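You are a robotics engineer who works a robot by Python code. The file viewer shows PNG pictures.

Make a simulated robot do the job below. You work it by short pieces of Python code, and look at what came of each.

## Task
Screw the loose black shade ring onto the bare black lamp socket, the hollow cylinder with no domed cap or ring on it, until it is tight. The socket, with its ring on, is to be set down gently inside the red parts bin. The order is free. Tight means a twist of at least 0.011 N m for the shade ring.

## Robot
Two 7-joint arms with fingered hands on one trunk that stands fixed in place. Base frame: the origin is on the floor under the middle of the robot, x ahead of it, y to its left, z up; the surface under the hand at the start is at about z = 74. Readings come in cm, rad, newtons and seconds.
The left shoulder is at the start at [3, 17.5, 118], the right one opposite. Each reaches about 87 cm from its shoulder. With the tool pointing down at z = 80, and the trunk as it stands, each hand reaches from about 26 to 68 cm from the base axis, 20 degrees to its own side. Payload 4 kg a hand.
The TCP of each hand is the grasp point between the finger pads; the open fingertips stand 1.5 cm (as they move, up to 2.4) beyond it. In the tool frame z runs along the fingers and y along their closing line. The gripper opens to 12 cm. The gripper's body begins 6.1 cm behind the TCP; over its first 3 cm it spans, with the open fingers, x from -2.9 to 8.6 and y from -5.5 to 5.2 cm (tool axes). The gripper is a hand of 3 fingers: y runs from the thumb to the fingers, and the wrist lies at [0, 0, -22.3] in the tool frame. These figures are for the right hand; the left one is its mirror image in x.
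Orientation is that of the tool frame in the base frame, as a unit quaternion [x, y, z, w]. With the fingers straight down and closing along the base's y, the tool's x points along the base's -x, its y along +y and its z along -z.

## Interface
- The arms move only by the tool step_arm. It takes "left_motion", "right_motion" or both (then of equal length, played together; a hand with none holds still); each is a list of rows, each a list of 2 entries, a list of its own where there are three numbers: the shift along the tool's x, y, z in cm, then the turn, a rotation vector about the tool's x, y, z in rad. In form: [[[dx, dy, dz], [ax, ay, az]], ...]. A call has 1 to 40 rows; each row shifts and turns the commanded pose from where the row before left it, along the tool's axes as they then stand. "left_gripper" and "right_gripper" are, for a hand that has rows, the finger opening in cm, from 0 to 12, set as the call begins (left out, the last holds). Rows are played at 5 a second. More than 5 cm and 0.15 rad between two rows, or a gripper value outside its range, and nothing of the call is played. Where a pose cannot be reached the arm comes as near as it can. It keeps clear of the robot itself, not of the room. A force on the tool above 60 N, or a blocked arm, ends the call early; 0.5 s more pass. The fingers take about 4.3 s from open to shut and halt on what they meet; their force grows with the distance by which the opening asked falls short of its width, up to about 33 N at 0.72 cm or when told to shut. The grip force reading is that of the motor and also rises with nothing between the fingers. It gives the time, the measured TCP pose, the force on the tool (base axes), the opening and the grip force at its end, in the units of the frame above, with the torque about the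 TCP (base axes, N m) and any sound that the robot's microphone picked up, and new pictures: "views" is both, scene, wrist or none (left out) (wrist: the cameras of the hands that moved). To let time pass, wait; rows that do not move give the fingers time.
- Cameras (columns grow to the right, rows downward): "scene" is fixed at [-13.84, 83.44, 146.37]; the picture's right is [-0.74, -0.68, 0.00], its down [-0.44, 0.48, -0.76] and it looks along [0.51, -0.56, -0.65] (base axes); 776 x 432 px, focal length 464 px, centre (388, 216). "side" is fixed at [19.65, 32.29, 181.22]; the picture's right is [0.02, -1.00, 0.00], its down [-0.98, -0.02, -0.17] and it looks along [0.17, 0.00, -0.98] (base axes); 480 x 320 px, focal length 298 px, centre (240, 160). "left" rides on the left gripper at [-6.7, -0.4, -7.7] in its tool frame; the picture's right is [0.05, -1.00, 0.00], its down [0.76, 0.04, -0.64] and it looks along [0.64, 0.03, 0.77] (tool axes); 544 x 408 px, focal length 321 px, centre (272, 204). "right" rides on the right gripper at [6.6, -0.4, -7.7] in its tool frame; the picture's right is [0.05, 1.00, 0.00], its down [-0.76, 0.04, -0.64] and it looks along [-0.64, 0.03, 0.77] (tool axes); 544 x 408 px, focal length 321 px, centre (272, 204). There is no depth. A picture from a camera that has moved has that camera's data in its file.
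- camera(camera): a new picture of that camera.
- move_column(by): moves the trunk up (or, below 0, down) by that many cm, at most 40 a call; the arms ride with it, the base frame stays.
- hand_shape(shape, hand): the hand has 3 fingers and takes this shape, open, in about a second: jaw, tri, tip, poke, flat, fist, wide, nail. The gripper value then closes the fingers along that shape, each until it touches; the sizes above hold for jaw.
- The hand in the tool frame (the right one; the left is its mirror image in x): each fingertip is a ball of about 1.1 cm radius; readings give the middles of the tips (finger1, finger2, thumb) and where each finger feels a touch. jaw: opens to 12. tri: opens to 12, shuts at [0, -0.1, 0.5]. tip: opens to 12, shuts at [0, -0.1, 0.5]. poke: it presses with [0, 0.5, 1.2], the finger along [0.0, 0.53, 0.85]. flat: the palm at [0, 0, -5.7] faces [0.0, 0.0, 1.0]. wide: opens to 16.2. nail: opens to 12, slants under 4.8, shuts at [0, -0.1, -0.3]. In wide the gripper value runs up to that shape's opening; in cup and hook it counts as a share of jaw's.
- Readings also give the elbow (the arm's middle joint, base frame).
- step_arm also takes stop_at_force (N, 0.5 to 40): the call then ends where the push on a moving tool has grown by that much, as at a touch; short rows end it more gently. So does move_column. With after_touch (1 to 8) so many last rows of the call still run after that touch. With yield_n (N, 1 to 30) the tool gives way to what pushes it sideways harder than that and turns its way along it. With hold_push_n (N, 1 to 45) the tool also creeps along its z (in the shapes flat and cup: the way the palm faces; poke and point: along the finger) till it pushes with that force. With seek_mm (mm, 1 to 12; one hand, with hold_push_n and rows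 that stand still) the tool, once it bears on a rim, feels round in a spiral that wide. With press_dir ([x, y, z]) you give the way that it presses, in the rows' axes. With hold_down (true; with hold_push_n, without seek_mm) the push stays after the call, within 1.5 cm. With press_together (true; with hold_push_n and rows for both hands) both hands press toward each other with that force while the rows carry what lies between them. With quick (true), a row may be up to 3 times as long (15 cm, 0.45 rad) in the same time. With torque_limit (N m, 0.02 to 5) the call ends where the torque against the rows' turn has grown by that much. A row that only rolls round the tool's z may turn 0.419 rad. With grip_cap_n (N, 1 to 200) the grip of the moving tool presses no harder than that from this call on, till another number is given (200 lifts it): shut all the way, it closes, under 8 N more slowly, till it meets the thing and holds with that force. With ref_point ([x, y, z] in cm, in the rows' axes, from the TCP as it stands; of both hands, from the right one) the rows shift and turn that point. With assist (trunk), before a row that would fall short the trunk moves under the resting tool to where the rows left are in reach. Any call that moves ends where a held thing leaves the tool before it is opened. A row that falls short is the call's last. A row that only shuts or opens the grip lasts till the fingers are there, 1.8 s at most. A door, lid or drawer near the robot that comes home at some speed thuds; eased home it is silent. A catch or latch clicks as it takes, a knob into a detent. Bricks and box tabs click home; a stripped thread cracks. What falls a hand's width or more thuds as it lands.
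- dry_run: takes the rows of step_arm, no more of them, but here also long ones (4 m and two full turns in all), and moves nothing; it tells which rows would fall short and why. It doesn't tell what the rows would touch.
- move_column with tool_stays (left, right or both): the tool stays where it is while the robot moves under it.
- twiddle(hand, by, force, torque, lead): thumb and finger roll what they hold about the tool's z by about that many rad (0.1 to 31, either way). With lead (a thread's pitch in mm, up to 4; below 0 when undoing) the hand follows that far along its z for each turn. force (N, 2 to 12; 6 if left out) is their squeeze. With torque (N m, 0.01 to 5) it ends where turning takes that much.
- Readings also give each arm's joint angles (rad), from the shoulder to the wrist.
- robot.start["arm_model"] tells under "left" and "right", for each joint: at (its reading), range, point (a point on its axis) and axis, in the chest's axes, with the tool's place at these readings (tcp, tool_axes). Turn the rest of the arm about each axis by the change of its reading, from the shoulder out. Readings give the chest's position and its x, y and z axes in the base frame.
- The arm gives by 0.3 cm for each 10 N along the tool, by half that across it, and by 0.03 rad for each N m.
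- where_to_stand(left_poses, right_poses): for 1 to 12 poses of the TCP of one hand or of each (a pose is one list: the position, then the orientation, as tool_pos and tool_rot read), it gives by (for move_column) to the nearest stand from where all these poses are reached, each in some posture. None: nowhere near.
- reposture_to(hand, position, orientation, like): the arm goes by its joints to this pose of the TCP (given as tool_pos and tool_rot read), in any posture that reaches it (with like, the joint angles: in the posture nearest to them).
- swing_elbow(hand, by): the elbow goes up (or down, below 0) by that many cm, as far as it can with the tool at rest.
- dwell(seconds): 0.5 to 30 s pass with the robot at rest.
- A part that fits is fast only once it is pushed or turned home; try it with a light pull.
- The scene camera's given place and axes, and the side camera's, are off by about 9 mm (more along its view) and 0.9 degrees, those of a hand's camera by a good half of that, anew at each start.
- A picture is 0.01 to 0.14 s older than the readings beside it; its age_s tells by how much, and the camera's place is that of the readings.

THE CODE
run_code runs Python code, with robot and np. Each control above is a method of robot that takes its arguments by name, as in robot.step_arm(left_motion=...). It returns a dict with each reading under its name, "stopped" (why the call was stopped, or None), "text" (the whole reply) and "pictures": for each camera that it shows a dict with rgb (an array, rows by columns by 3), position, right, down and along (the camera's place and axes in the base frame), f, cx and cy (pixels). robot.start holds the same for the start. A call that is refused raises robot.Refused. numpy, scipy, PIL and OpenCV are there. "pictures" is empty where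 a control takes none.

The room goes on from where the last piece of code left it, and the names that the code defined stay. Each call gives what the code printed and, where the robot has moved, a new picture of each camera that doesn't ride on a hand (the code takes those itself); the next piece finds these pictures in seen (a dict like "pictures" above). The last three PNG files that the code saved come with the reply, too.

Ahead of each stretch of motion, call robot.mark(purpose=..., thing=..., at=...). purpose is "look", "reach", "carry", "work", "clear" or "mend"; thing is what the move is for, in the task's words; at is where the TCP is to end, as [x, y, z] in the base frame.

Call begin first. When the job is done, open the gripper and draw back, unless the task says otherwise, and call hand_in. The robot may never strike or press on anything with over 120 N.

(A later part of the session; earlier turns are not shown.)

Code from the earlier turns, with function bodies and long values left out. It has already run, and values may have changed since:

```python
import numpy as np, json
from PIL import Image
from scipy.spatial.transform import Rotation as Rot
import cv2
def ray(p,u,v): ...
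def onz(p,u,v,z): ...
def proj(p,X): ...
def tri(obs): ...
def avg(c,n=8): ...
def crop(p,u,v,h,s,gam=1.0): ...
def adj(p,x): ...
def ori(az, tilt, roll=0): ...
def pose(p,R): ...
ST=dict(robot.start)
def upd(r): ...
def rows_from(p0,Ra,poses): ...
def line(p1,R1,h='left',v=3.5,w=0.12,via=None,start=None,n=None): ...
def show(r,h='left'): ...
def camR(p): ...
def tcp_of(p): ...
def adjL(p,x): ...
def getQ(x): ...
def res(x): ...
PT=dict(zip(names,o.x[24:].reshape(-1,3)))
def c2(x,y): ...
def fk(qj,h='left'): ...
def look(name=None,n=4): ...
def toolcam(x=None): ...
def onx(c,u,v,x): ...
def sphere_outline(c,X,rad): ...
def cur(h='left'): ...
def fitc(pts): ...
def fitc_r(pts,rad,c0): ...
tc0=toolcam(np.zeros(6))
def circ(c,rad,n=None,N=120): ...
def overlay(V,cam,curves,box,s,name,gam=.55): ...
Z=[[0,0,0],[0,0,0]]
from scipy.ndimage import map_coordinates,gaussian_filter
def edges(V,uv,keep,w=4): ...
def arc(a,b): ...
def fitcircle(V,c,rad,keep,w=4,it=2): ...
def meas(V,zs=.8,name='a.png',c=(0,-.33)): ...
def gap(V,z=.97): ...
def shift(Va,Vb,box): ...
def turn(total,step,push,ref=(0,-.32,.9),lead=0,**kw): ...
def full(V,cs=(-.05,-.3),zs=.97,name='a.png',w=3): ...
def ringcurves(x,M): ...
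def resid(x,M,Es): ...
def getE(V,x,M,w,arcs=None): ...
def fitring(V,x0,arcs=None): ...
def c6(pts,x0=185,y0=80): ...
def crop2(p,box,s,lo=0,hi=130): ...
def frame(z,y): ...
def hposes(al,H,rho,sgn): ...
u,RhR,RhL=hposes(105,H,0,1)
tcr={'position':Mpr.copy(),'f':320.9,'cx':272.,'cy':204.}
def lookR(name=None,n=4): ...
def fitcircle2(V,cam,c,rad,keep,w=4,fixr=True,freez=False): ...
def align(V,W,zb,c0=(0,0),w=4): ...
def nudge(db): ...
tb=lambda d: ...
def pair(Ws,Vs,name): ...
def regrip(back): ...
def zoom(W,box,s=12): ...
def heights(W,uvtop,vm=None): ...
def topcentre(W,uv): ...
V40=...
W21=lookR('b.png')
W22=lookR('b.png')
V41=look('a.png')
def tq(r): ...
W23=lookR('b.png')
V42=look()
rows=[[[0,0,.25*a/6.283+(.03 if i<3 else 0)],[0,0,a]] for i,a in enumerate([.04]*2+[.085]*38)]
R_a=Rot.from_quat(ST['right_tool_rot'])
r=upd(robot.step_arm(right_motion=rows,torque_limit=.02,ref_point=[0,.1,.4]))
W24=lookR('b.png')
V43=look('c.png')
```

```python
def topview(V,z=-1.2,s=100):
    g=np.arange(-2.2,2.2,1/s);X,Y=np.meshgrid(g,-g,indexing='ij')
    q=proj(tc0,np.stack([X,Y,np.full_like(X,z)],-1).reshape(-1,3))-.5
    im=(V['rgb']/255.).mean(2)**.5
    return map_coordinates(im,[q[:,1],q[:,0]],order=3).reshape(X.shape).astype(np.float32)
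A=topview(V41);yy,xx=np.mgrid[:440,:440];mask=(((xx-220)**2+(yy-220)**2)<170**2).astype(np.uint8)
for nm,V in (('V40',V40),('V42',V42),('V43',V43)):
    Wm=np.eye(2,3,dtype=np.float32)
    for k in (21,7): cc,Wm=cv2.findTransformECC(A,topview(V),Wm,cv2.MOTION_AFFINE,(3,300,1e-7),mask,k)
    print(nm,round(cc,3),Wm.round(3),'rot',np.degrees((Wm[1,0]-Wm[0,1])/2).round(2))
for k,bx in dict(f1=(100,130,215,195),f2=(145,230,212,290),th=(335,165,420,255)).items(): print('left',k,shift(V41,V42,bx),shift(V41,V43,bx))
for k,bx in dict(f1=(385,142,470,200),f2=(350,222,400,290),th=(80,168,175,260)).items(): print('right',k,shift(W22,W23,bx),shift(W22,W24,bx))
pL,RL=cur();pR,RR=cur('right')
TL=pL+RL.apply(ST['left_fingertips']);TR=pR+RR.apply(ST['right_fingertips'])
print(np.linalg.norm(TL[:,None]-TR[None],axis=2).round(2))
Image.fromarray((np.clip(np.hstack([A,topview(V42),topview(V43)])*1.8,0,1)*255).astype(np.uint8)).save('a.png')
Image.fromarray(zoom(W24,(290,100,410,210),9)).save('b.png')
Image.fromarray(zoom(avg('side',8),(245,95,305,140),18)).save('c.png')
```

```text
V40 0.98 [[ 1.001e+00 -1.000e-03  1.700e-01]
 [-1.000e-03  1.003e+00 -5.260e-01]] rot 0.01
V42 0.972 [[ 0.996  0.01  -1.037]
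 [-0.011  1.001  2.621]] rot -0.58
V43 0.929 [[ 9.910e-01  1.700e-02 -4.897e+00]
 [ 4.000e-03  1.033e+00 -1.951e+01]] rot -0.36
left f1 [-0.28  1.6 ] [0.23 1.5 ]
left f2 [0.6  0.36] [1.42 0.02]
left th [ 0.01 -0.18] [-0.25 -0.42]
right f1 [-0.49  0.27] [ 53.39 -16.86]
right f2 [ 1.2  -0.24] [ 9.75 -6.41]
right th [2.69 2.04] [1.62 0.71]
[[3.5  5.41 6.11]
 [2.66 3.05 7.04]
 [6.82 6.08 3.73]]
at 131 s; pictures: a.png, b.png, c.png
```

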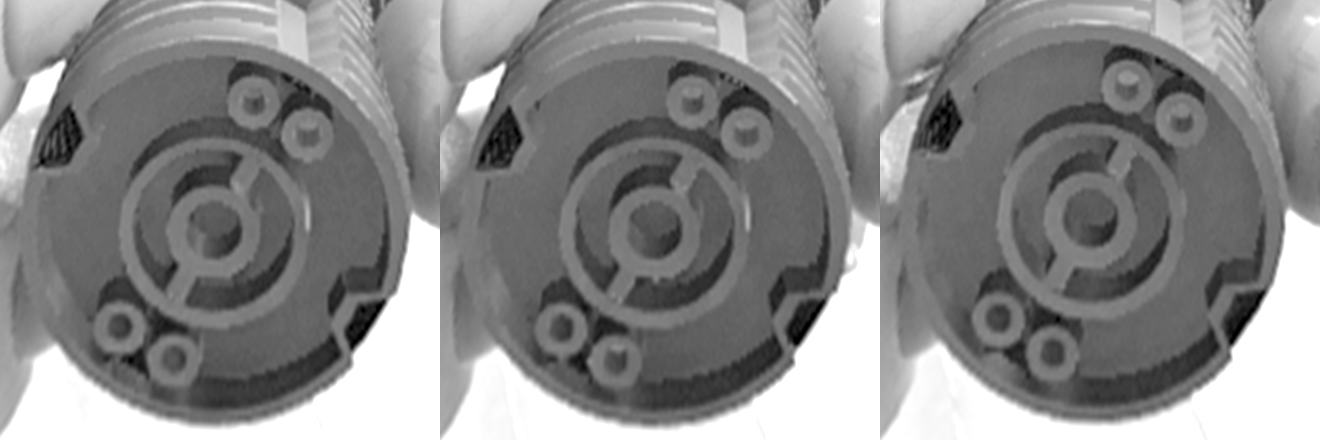

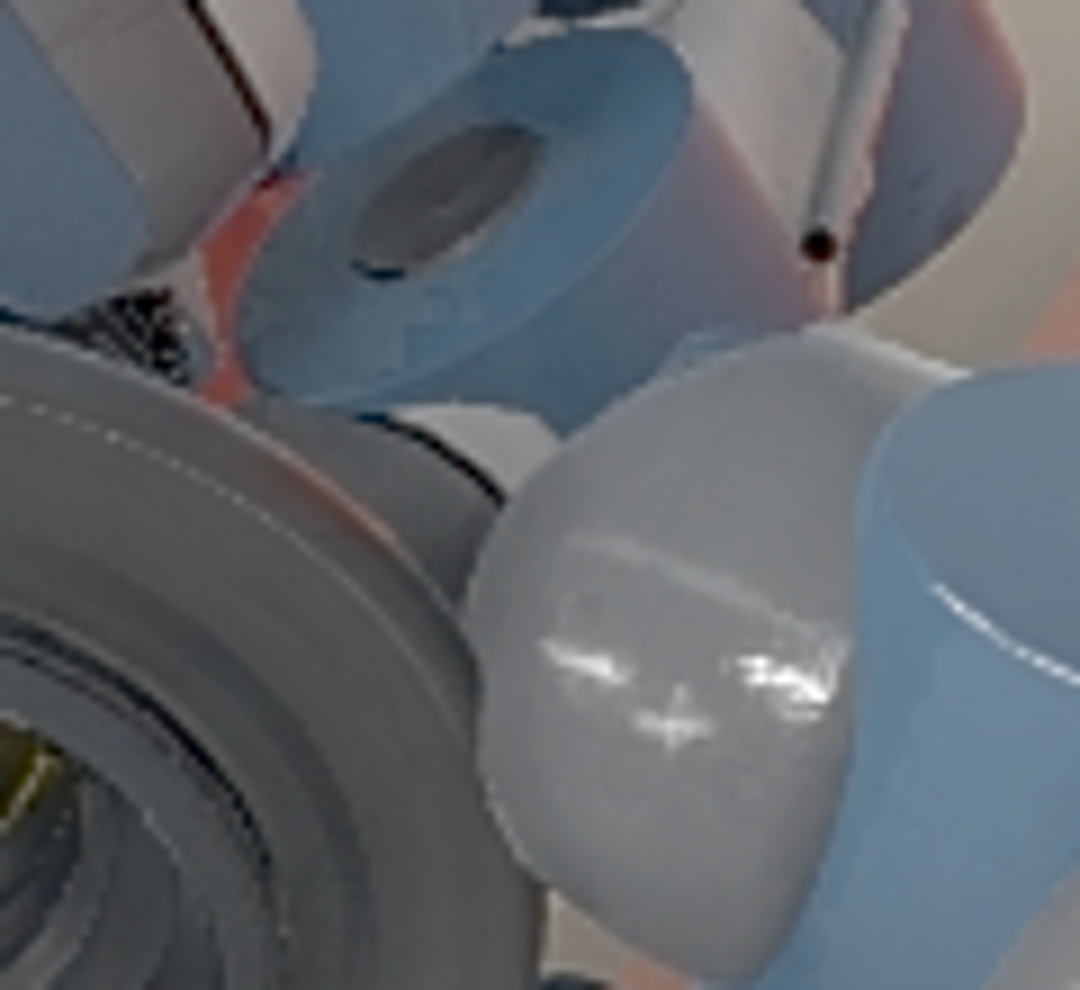

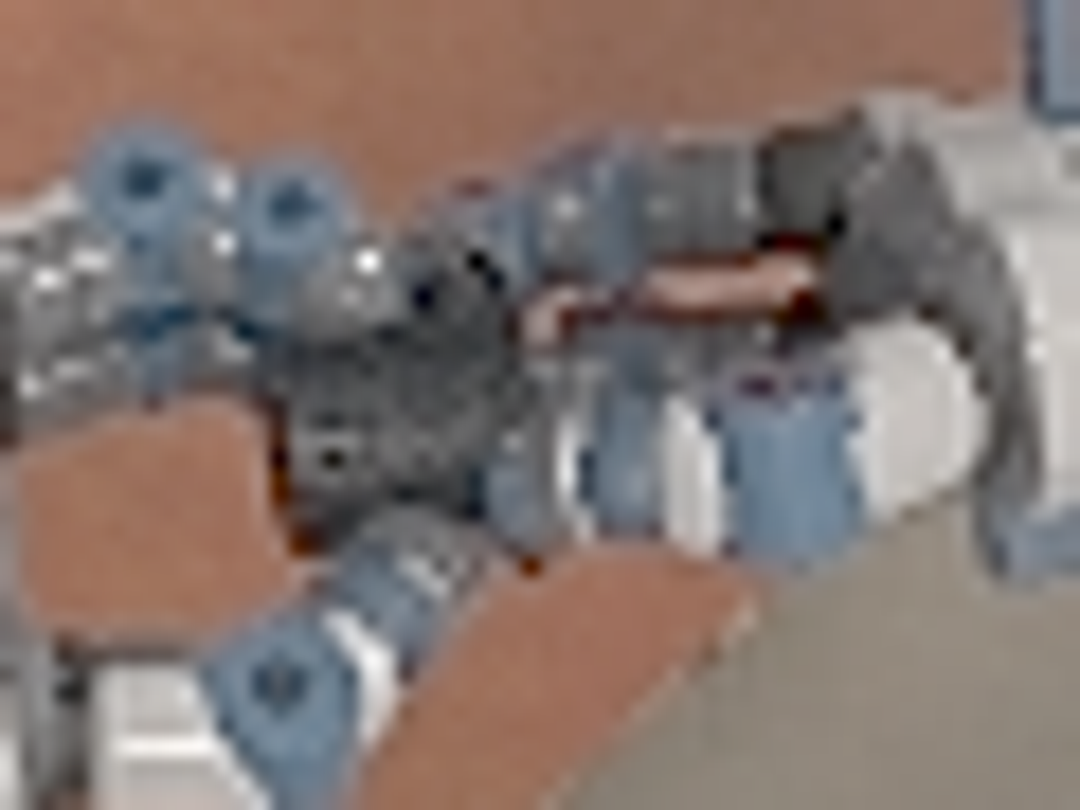

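```python
r=upd(robot.step_arm(right_motion=[Z],right_gripper=6.5)); print(r['right_grip_width'],r.get('right_touch'),tq(r),r['left_wrist_force'])
rows=[[[0,0,-.015],[0,0,a]] for a in (.15,.33,.33,.15)]
r=upd(robot.step_arm(right_motion=rows,ref_point=[0,.1,.4])); print(r['stopped'],r.get('right_touch'),tq(r),r['left_wrist_force'])
W25=lookR('b.png');V44=look('c.png')
for W in (W21,W22,W23,W24,W25): print(fitcircle2(W,tcr,[-.5,-.3,.2],2.896,arc(-40,40)|arc(140,225),w=8))
Image.fromarray(np.vstack([crop2(V43,(195,55,385,165),7,0,90),crop2(V44,(195,55,385,165),7,0,90)])).save('a.png')
```

```text
6.45 None (0.017, -0.01) [0.3, 0.4, 0.5]
None None (-0.026, 0.041) [-0.1, 0.1, 0.0]
settled R [47.64 22.2  92.89] [-0.262  0.965  0.004]
settled [46.31 25.18 92.79] z axis [ 0.251 -0.968 -0.004] y axis [ 0.934  0.243 -0.264]
(array([-0.556, -0.329,  0.2  ]), 2.896, 0.0144)
(array([-0.586, -0.326,  0.2  ]), 2.896, 0.0249)
(array([-0.499, -0.217,  0.2  ]), 2.896, 0.012)
(array([-0.296,  0.038,  0.2  ]), 2.896, 0.0216)
(array([-0.221, -0.354,  0.2  ]), 2.896, 0.026)
at 133 s; pictures: scene, side, b.png, c.png, a.png
```

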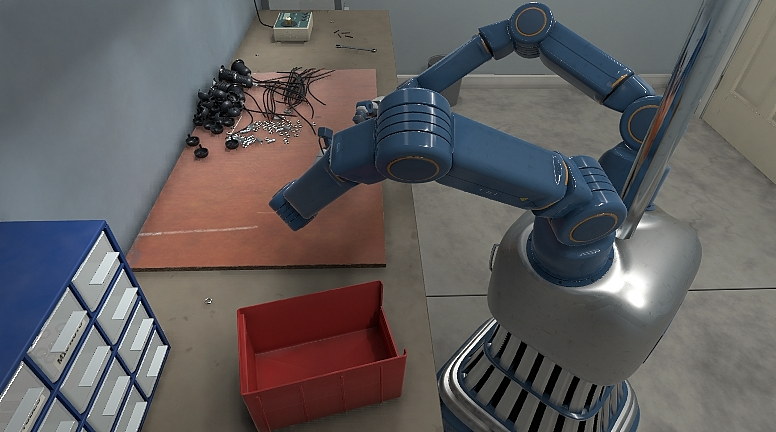

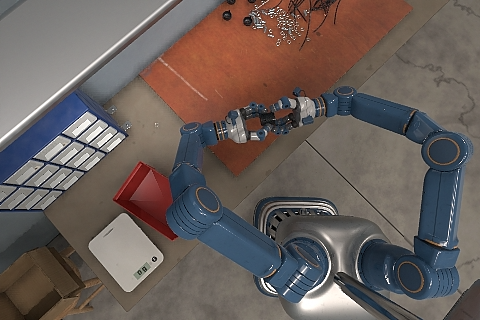

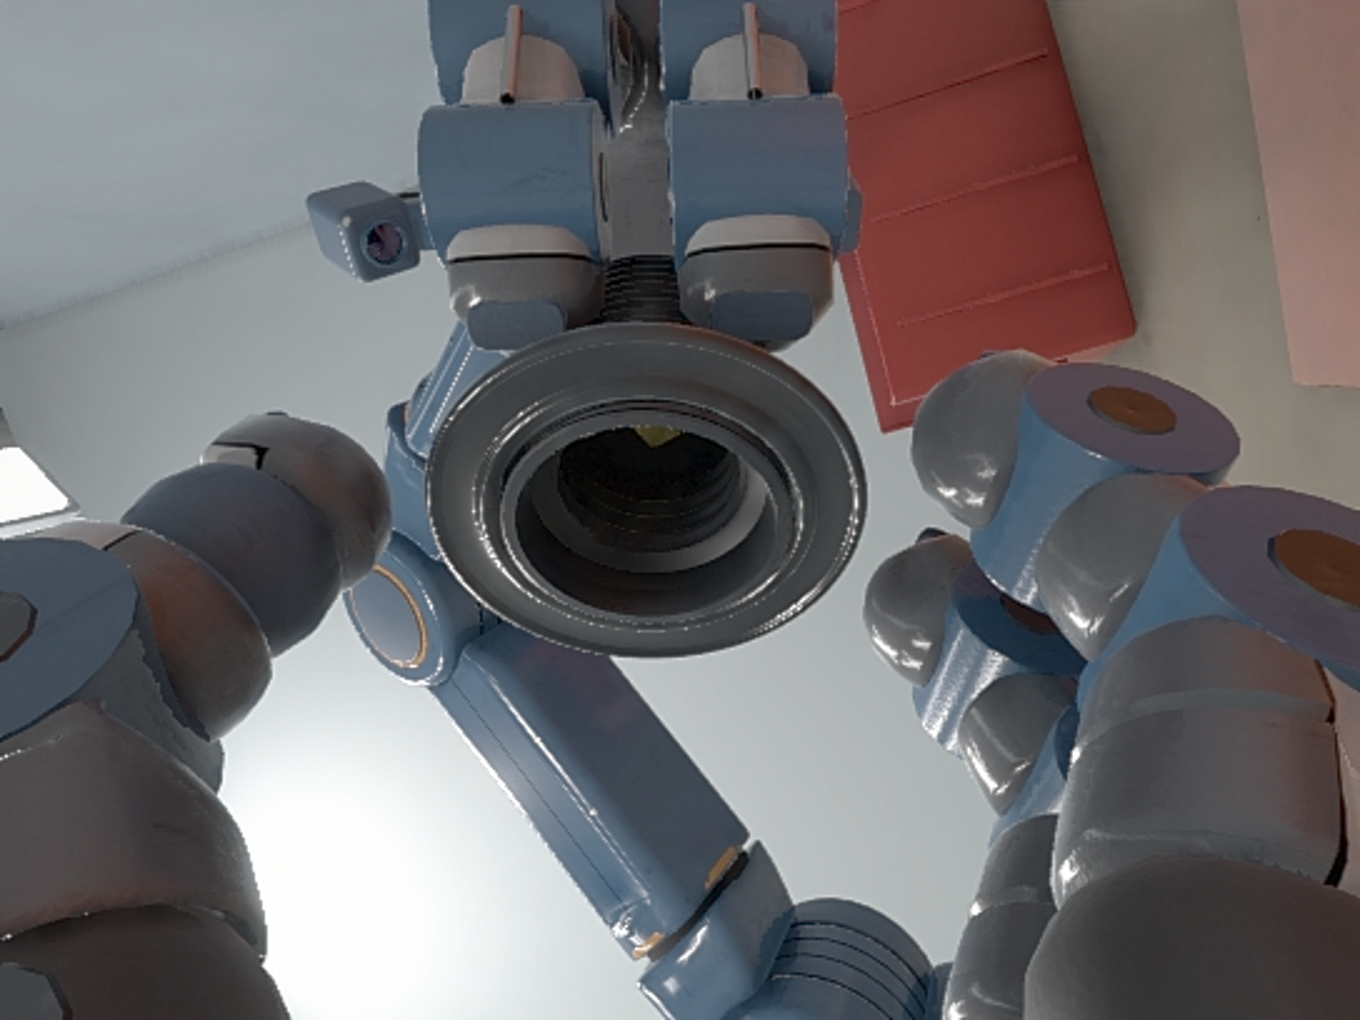

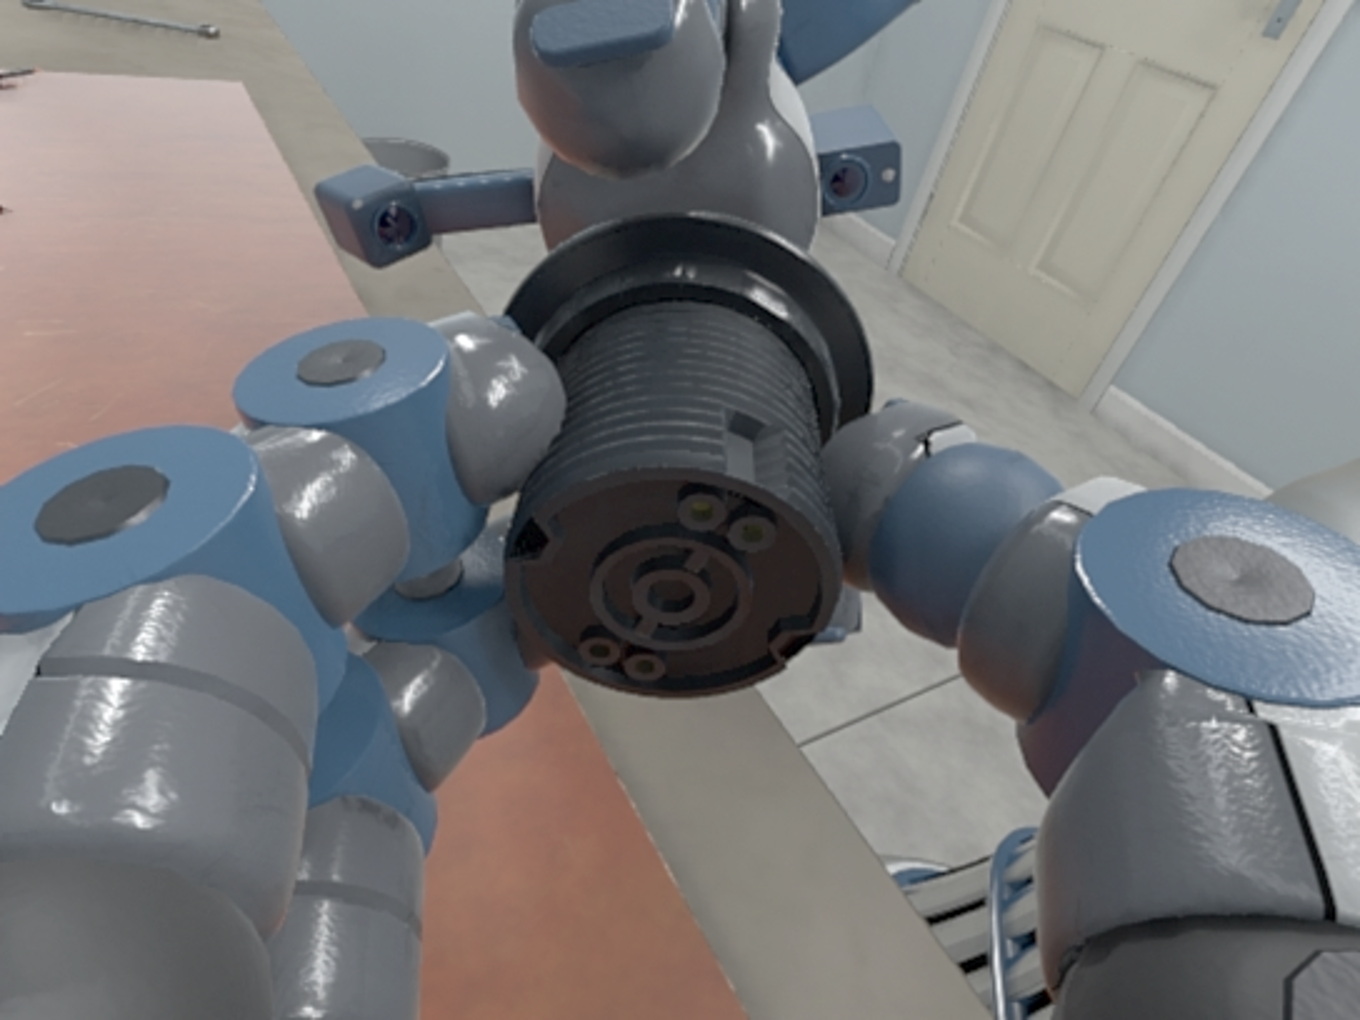

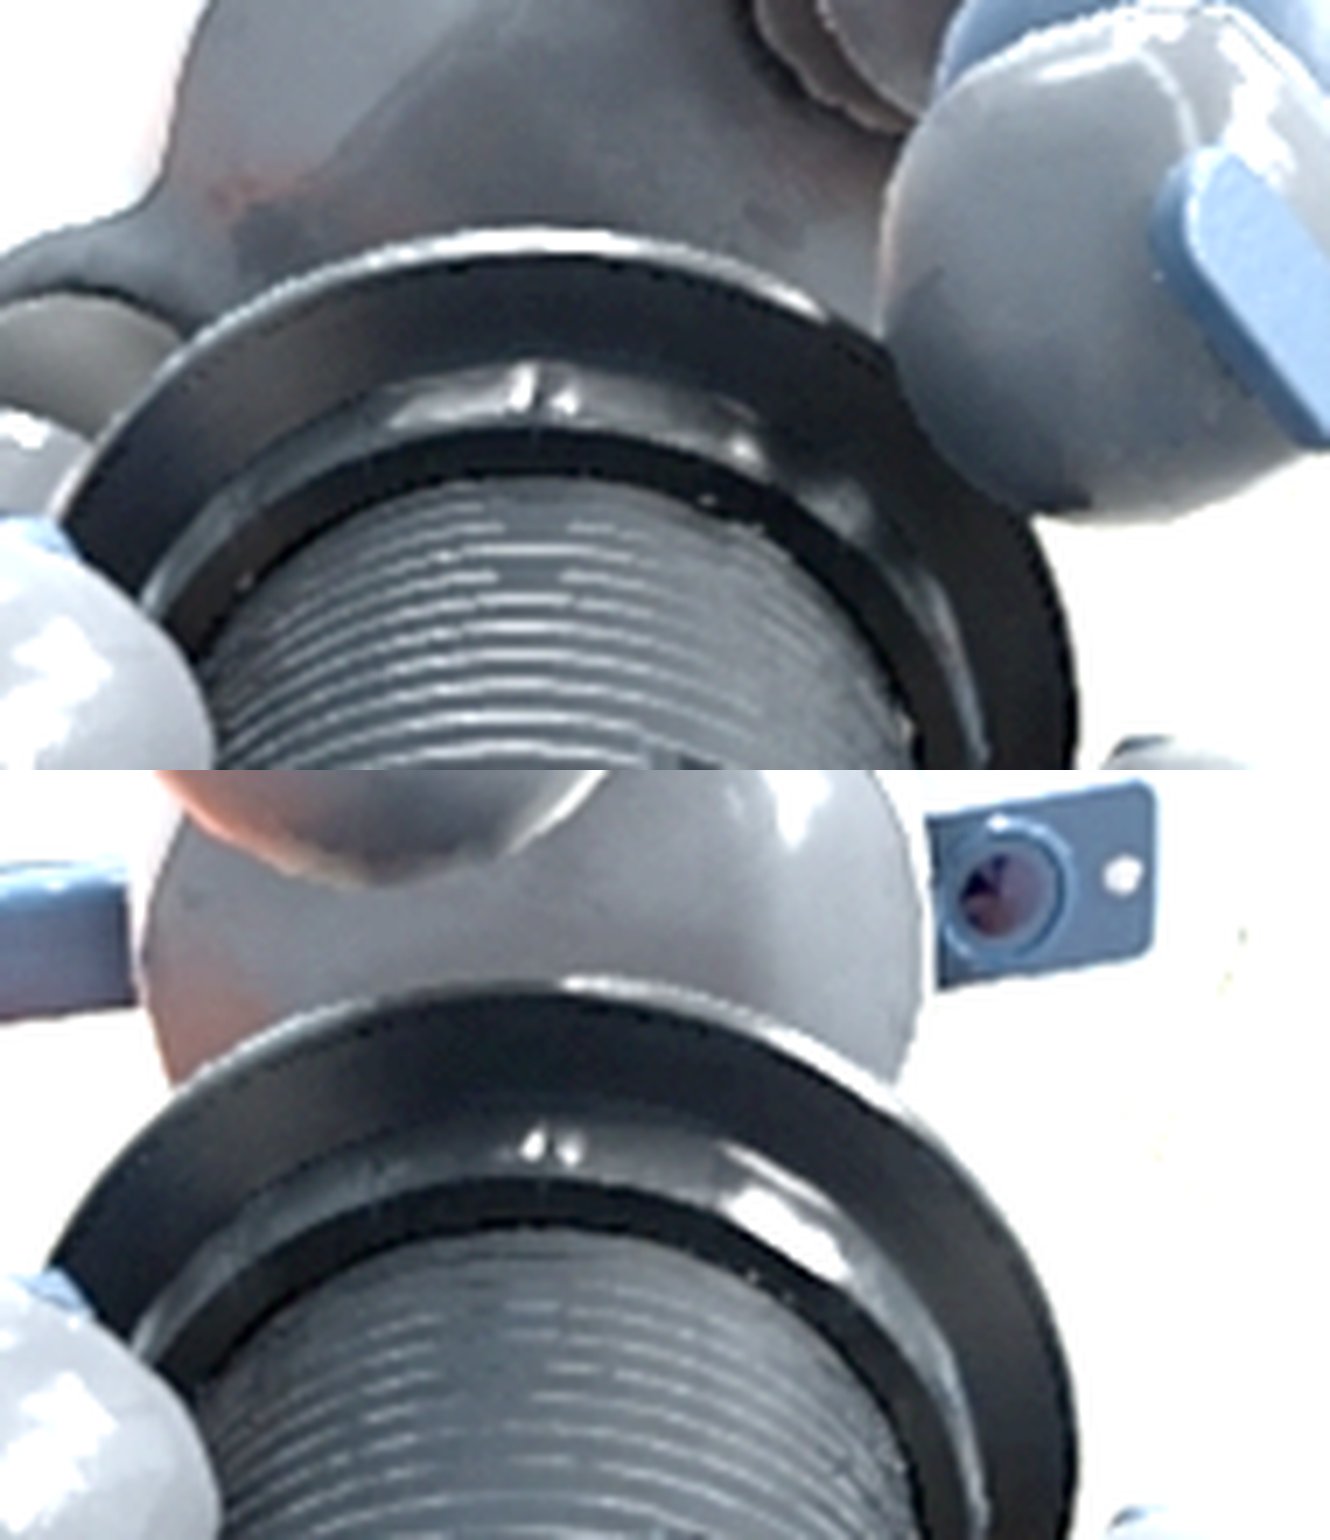

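```python
r=upd(robot.step_arm(right_motion=[[[.22,-.05,0],[0,0,0]]],right_gripper=0,grip_cap_n=4)); print(r['right_grasp_force'],r.get('right_touch'),tq(r),r['left_wrist_force'])
if r['right_grasp_force']<3:
    r=upd(robot.step_arm(right_motion=[Z],right_gripper=0)); print(r['right_grasp_force'],r.get('right_touch'),tq(r),r['left_wrist_force'])
V45=look()
if r['right_grasp_force']>3:
    R_a=Rot.from_quat(ST['right_tool_rot'])
    r=upd(robot.step_arm(right_motion=[[[0,0,0],[0,0,.015]]]*13,torque_limit=.025,ref_point=[0,.1,.4])); print(r['text']); print(tq(r),(R_a.inv()*Rot.from_quat(r['right_tool_rot'])).as_rotvec())
    V46=look('c.png')
    Image.fromarray(np.vstack([crop2(V45,(195,75,385,195),7,0,90),crop2(V46,(195,75,385,195),7,0,90)])).save('a.png')
```

```text
0.1 None (-0.001, -0.046) [0.0, -0.4, -0.8]
4.3 [[1.24, 2.7, 0.46], [-1.22, 2.83, 0.5], [-0.13, -2.77, 0.37]] (-0.043, -0.007) [-1.0, -0.7, 0.0]
settled [46.3  25.17 92.79] z axis [ 0.25  -0.968 -0.004] y axis [ 0.934  0.242 -0.263]
t: 135.9
left_tool_pos: [46.37, 25.1, 92.96]
left_tool_rot: [0.353, 0.614, -0.501, 0.498]
left_wrist_force: [0.5, 0.0, 0.1]
left_ft_torque: [0.0, 0.05, 0.02]
left_grip_width: 2.92
left_grasp_force: 11.7
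left_shape: jaw
left_fingertips: [[-1.63, 2.56, 0.42], [1.49, 2.38, 0.45], [0.01, -2.62, 0.23]]
left_touch: [[-0.99, 1.83, 0.54], [1.18, 1.69, 0.51], [-0.12, -1.65, 0.25]]
left_joint angles: [0.899, 0.677, 0.337, 1.691, 0.927, 1.456, -0.581]
left_elbow: [18.46, 42.27, 114.0]
right_tool_pos: [47.57, 22.06, 93.07]
right_tool_rot: [0.706, -0.055, -0.236, -0.665]
right_wrist_force: [-0.7, 0.3, -0.1]
right_ft_torque: [0.03, -0.06, -0.02]
right_grip_width: 4.97
right_grasp_force: 4.0
right_shape: jaw
right_fingertips: [[1.64, 3.48, 0.45], [-1.52, 3.63, 0.53], [-0.04, -3.67, 0.29]]
right_touch: [[1.22, 2.68, 0.4], [-1.2, 2.73, 0.51], [-0.1, -2.7, 0.42]]
right_joint angles: [-0.026, 1.155, 0.435, 1.4, 1.03, 1.038, 1.288]
right_elbow: [34.66, -18.6, 108.35]
right joints allow a turn about the tool's z of: [1.745, -5.411]
trunk travel left (down, up): [-4.0, 50.0]
chest position: [-0.05, 0.1, 97.9]
chest axes: [[1.0, 0.0, -0.0005], [0.0, 1.0, -0.0001], [0.0005, 0.0001, 1.0]]
stopped in row 5 (right hand): the torque grew by the amount asked; the commanded pose is now the measured one
(0.048, 0.066) [-0.00430947  0.00073425  0.05456263]
settled [46.31 25.17 92.82] z axis [ 0.25  -0.968 -0.003] y axis [ 0.933  0.242 -0.265]
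at 136 s; pictures: scene, side, c.png, a.png
```

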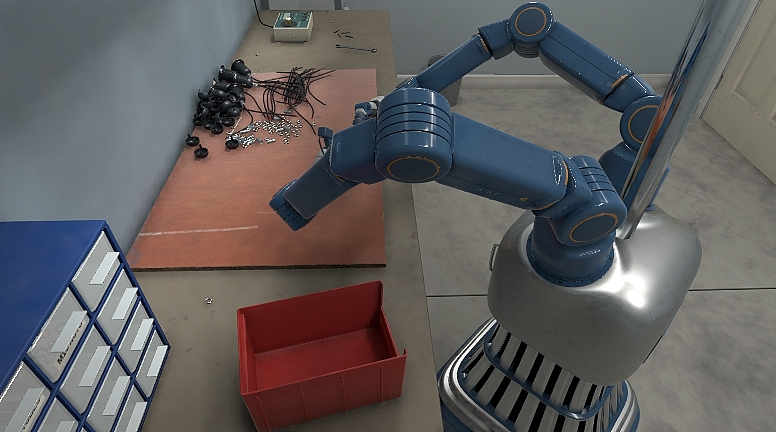

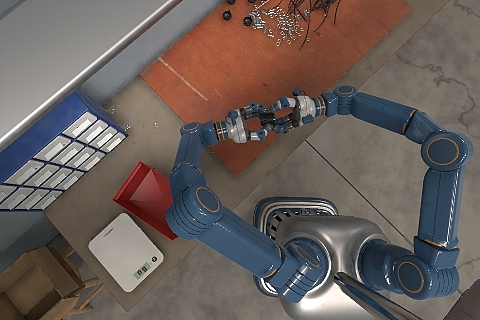

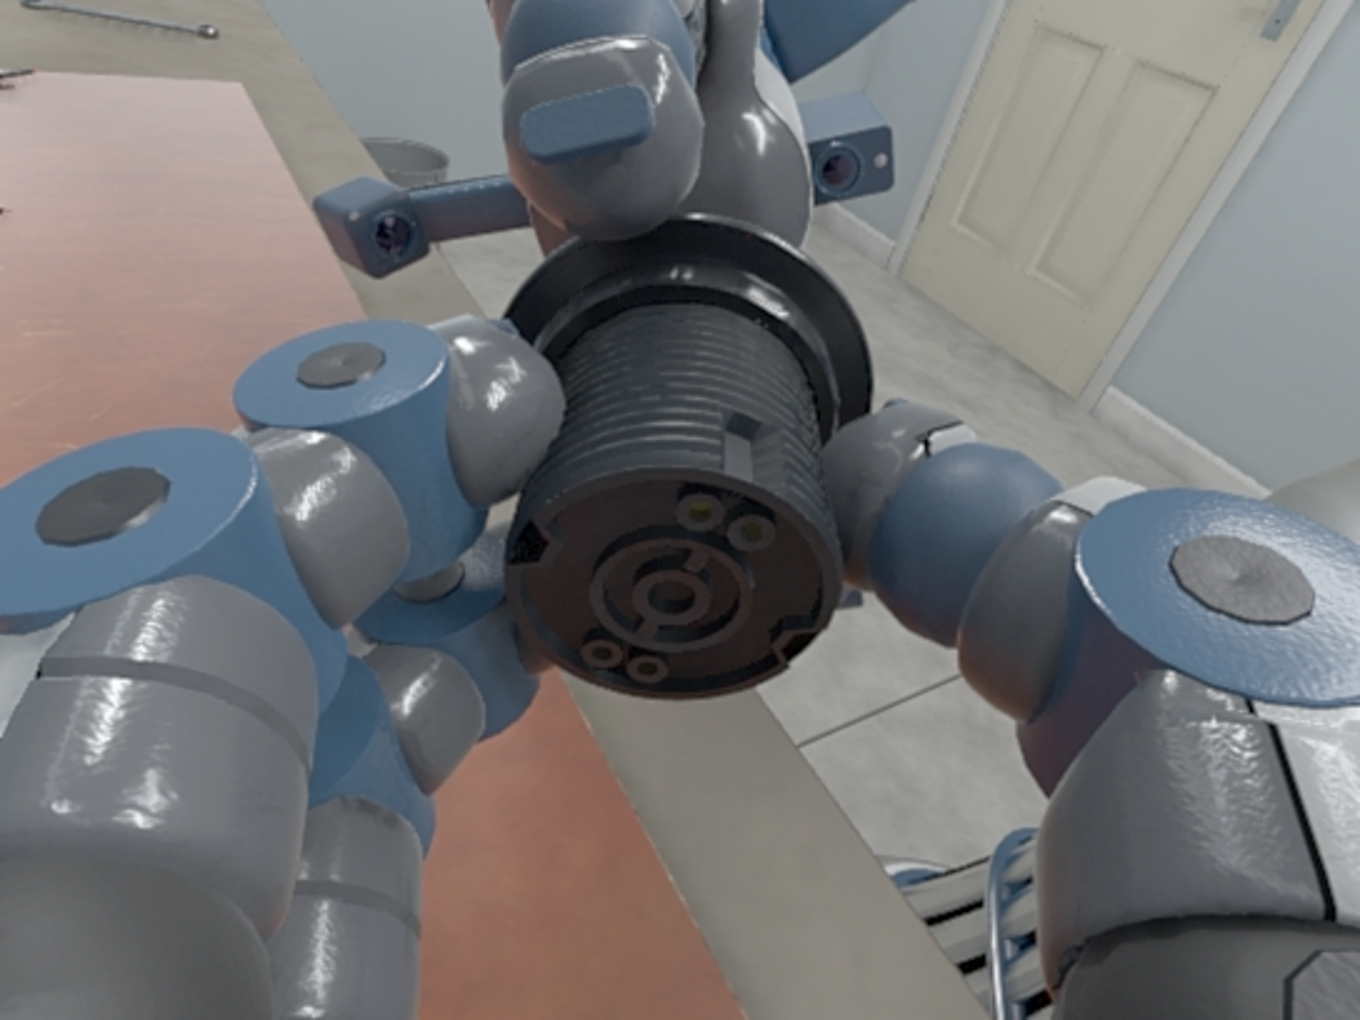

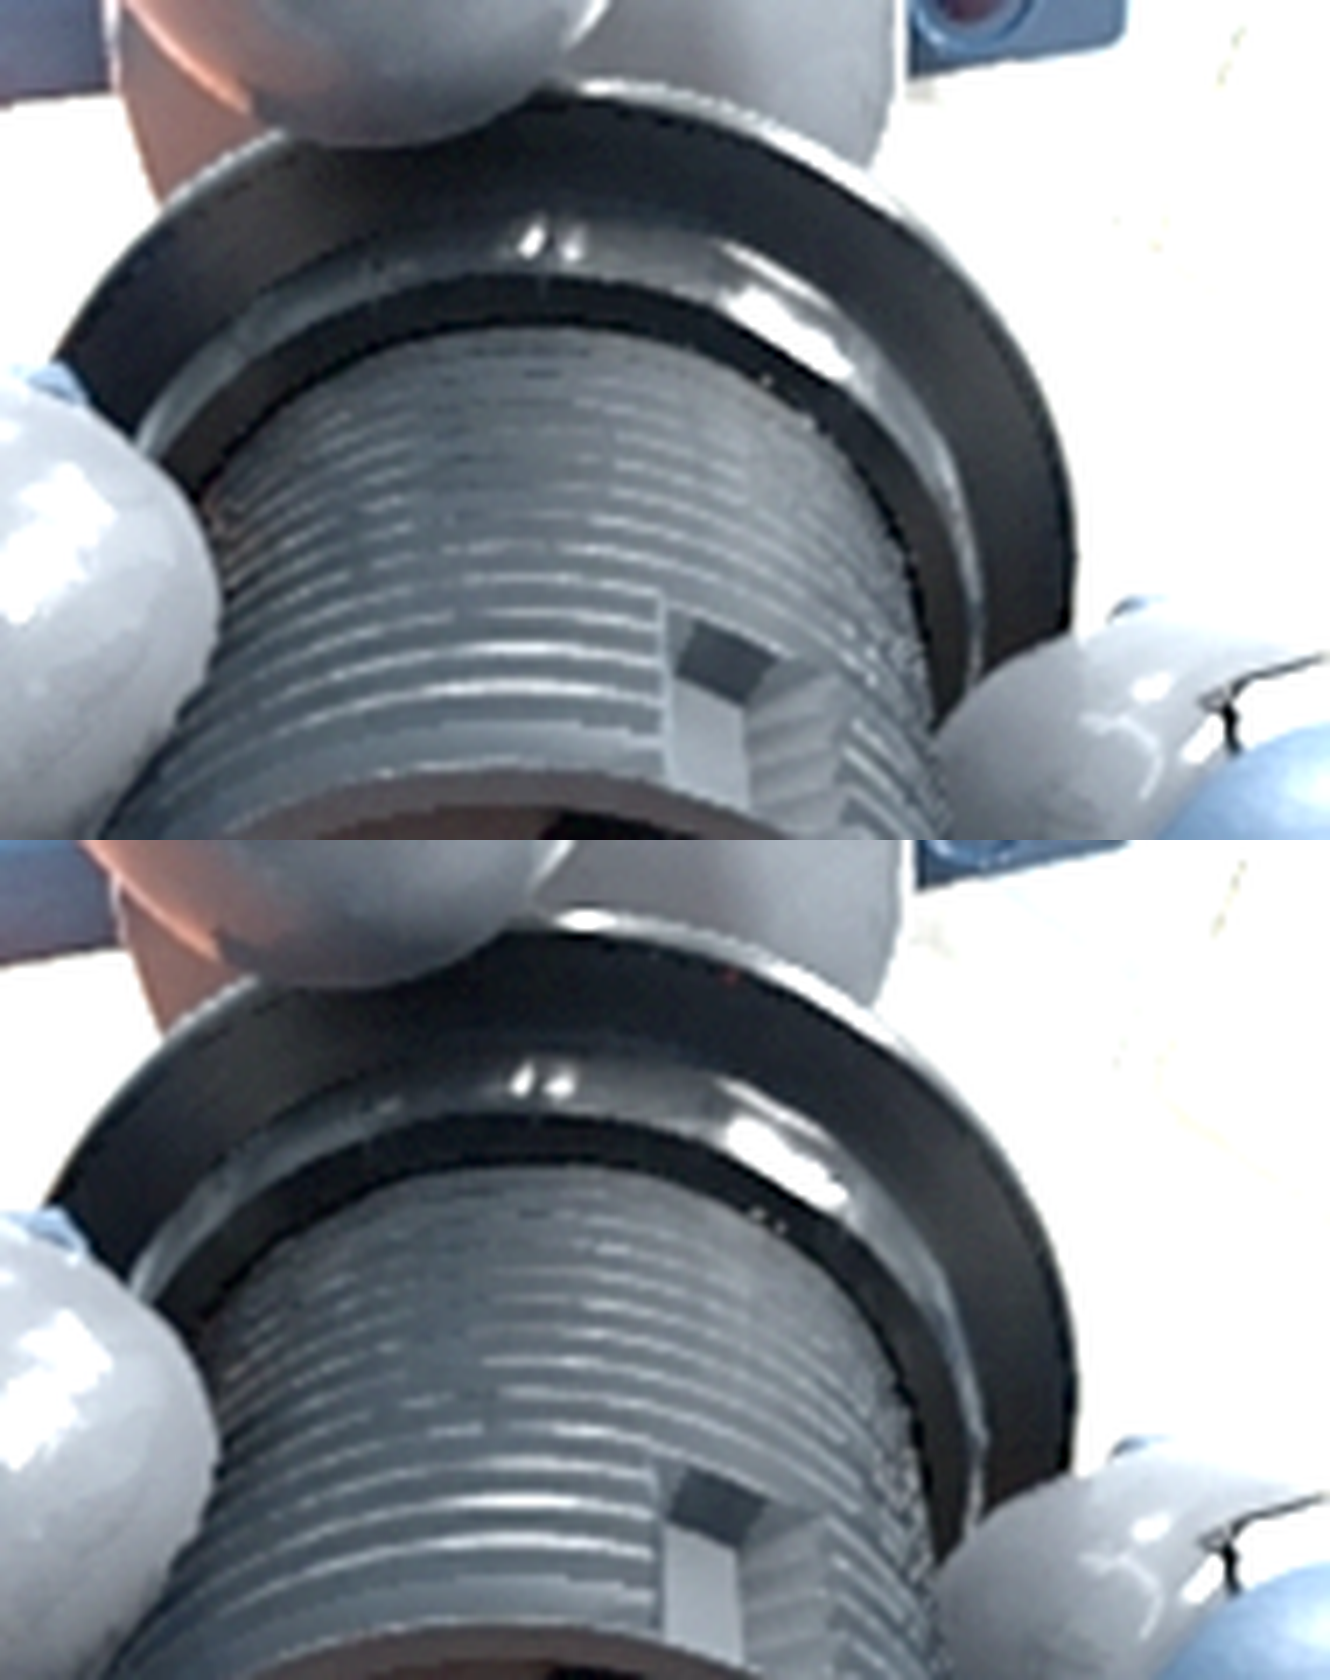

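```python
robot.mark(purpose='clear',thing='shade ring (right hand lets go)',at=[50.7,10.5,93])
r=upd(robot.step_arm(right_motion=[Z],right_gripper=6.6)); print(r['right_grip_width'],r.get('right_touch'))
V47=look()
pL,RL=cur();pR,RR=cur('right')
binc=np.mean([PT[k] for k in 'ABCD'],0);la=(PT['A']+PT['D']-PT['B']-PT['C'])[:2];azb=np.degrees(np.arctan2(la[1],la[0]));la=np.r_[la/np.linalg.norm(la),0];print(binc,azb)
Rb=ori(azb-180,0);pb=np.r_[binc[:2],91.5]-.8*la
Lr=[Z]*2+line(pb,Rb,start=(pL,RL),via=[pL+7*u+[0,0,3],pb+[2,-3,6]],w=.12,v=3.0)
Rr_=[[[0,0,-d],[0,0,0]] for d in (1,2,2.5,2.5,2,1.5,.5)];Rr_+=[Z]*(len(Lr)-len(Rr_))
t=robot.dry_run(left_motion=Lr+[[[0,0,14.5],[0,0,0]]],right_motion=Rr_+[Z])['text'];print(len(Lr),t)
if t.startswith('every row') and not r.get('right_touch'):
    robot.mark(purpose='carry',thing='socket with its ring, into the red parts bin',at=[float(pb[0].round(1)),float(pb[1].round(1)),77.4])
    r=upd(robot.step_arm(left_motion=Lr,right_motion=Rr_,right_gripper=10)); show(r)
    V48=look('a.png')
```

```text
6.52 None
settled [46.31 25.18 92.79] z axis [ 0.251 -0.968 -0.004] y axis [ 0.934  0.243 -0.264]
[21.70772251 58.50678779 86.42536179] 58.32719769518601
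19 every row is in reach
left fingertips at the last pose, as now bent (base frame): [[22.5, 55.1, 76.5], [24.1, 57.8, 76.4], [19.0, 59.2, 76.6]]
right fingertips at the last pose, as now bent (base frame): [[50.1, 10.9, 88.5], [47.4, 10.2, 89.8], [52.2, 11.4, 97.2]]
t: 141.5
left_tool_pos: [21.36, 57.95, 91.46]
left_tool_rot: [0.873, 0.488, 0.001, -0.002]
left_wrist_force: [0.3, 0.5, 0.9]
left_ft_torque: [0.02, 0.03, 0.02]
left_grip_width: 2.96
left_grasp_force: 12.1
left_shape: jaw
left_fingertips: [[-1.55, 2.49, 0.4], [1.49, 2.38, 0.45], [0.01, -2.62, 0.23]]
left_touch: [[-1.05, 1.84, 0.44], [1.09, 1.67, 0.49], [-0.03, -1.7, 0.27]]
left_joint angles: [1.136, 0.089, 0.082, 1.73, -0.209, 1.023, -1.525]
left_elbow: [5.86, 34.36, 126.82]
left joints allow a turn about the tool's z of: [1.396, -4.538]
trunk travel left (down, up): [-4.0, 50.0]
chest position: [-0.05, 0.08, 97.9]
settled [21.24 57.87 91.44] z axis [-0.003  0.006 -1.   ] y axis [ 0.851 -0.525 -0.006]
at 141 s; pictures: scene, side, a.png
```

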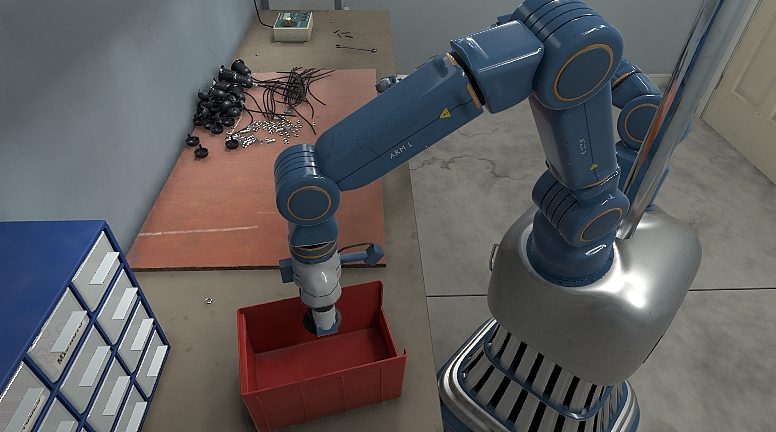

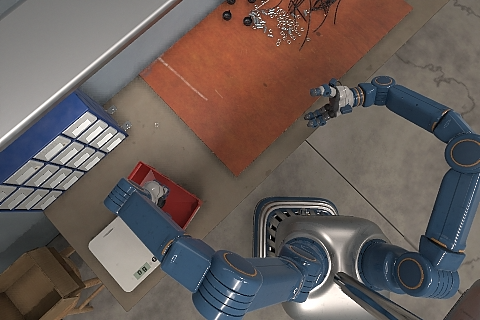

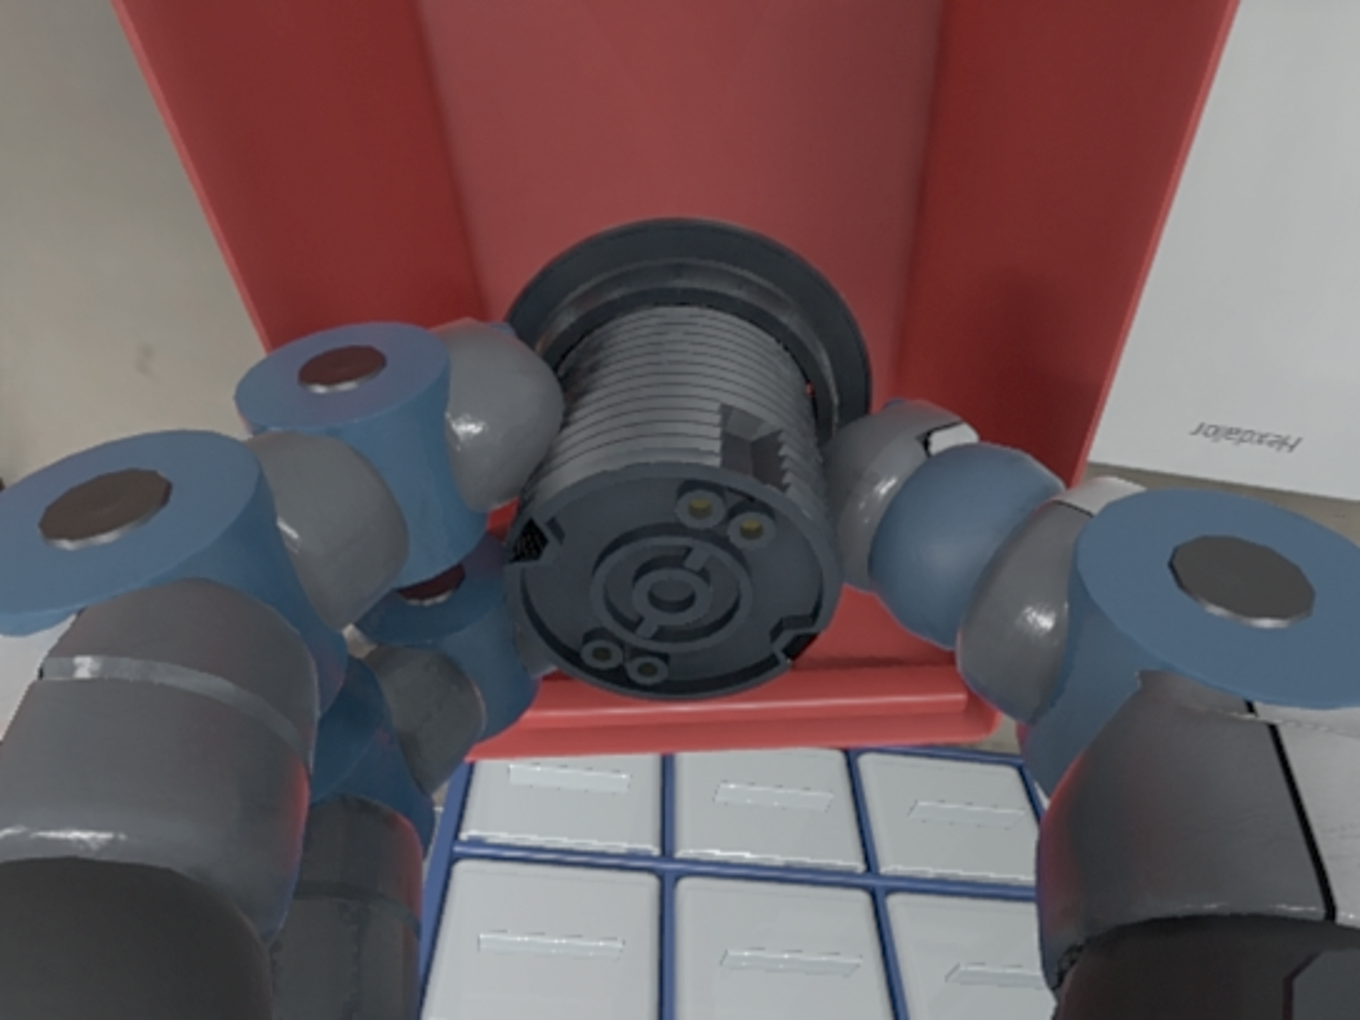

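```python
zr=91.45-86.3
for nm,(a,b),z in [('rimL in',(130,0),zr),('rimL in',(276,345),zr),('rimR in',(1226,0),zr),('rimR in',(1076,470),zr),('floorL',(418,0),17.05),('floorL',(485,310),17.05),('floorR',(945,0),17.05),('floorR',(895,390),17.05),('ledge',(850,668),zr+1),('back',(800,746),zr)]:
    print(nm,onz(tc0,a/2.5,b/2.5,z).round(2))
print('knuckles',onx(tc0,105/2.5,508/2.5,-2.9),onx(tc0,1242/2.5,580/2.5,-1.5))
print([ (k,cur()[1].inv().apply(PT[k]-cur()[0]).round(2)) for k in 'ABCD'])
```

```text
rimL in [-5.43  7.23  5.15]
rimL in [-0.18  7.22  5.15]
rimR in [-4.62 -7.69  5.15]
rimR in [ 3.4  -7.75  5.15]
floorL [-3.84  6.73 17.05]
floorL [ 4.96  6.82 17.05]
floorR [-3.09 -7.09 17.05]
floorR [ 8.79 -7.17 17.05]
ledge [10.64 -3.99  6.15]
back [12.71 -2.63  5.15]
knuckles [-2.9         4.37183116 -2.83965871] [-1.5        -5.00215593 -2.72523485]
[('A', array([12.26,  7.31,  4.89])), ('B', array([-10.91,   7.4 ,   4.94])), ('C', array([-10.89,  -7.31,   5.15])), ('D', array([12.36, -7.18,  5.13]))]
at 141 s; pictures: none, as the robot has not moved
```

```python
p,R=cur();tb=lambda d:[R.inv().apply(d).tolist(),[0,0,0]]
r=upd(robot.step_arm(left_motion=[tb([0,0,-d]) for d in (.8,1.6,1.8,1.8,1.8,1.7,1.4,1.0,.6,.4)])); print(r['stopped'],r['left_tool_pos'],r['left_wrist_force'],r.get('left_touch'))
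if np.linalg.norm(r['left_wrist_force'])<2:
    r=upd(robot.step_arm(left_motion=[tb([0,0,-d]) for d in [.25,.2,.15]+[.1]*14],stop_at_force=1.5)); show(r)
V49=look('a.png')
```

```text
None [21.25, 57.86, 78.54] [-0.9, -0.9, 0.0] [[-1.0, 1.81, 0.56], [1.11, 1.72, 0.54], [0.02, -1.63, 0.23]]
t: 146.7
left_tool_pos: [21.26, 57.83, 77.37]
left_tool_rot: [0.872, 0.489, 0.001, 0.001]
left_wrist_force: [-0.5, 0.1, 0.7]
left_ft_torque: [0.01, 0.02, 0.02]
left_grip_width: 2.96
left_grasp_force: 11.7
left_shape: jaw
left_fingertips: [[-1.61, 2.42, 0.46], [1.49, 2.38, 0.45], [0.01, -2.62, 0.23]]
left_touch: [[-0.98, 1.81, 0.47], [1.1, 1.68, 0.54], [-0.01, -1.69, 0.25]]
left_joint angles: [1.14, 0.332, 0.03, 1.855, -0.262, 0.656, -1.48]
left_elbow: [9.0, 40.12, 122.0]
left joints allow a turn about the tool's z of: [2.094, -5.585]
trunk travel left (down, up): [-4.0, 50.0]
chest position: [-0.06, 0.09, 97.9]
stopped in row 11 (left hand): the force on the tool changed by as much as was asked; the commanded pose now lies on the row's line, as far along as the tool got
settled [21.24 57.87 77.51] z axis [ 0.     0.002 -1.   ] y axis [ 0.853 -0.523 -0.001]
at 147 s; pictures: scene, side, a.png
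```

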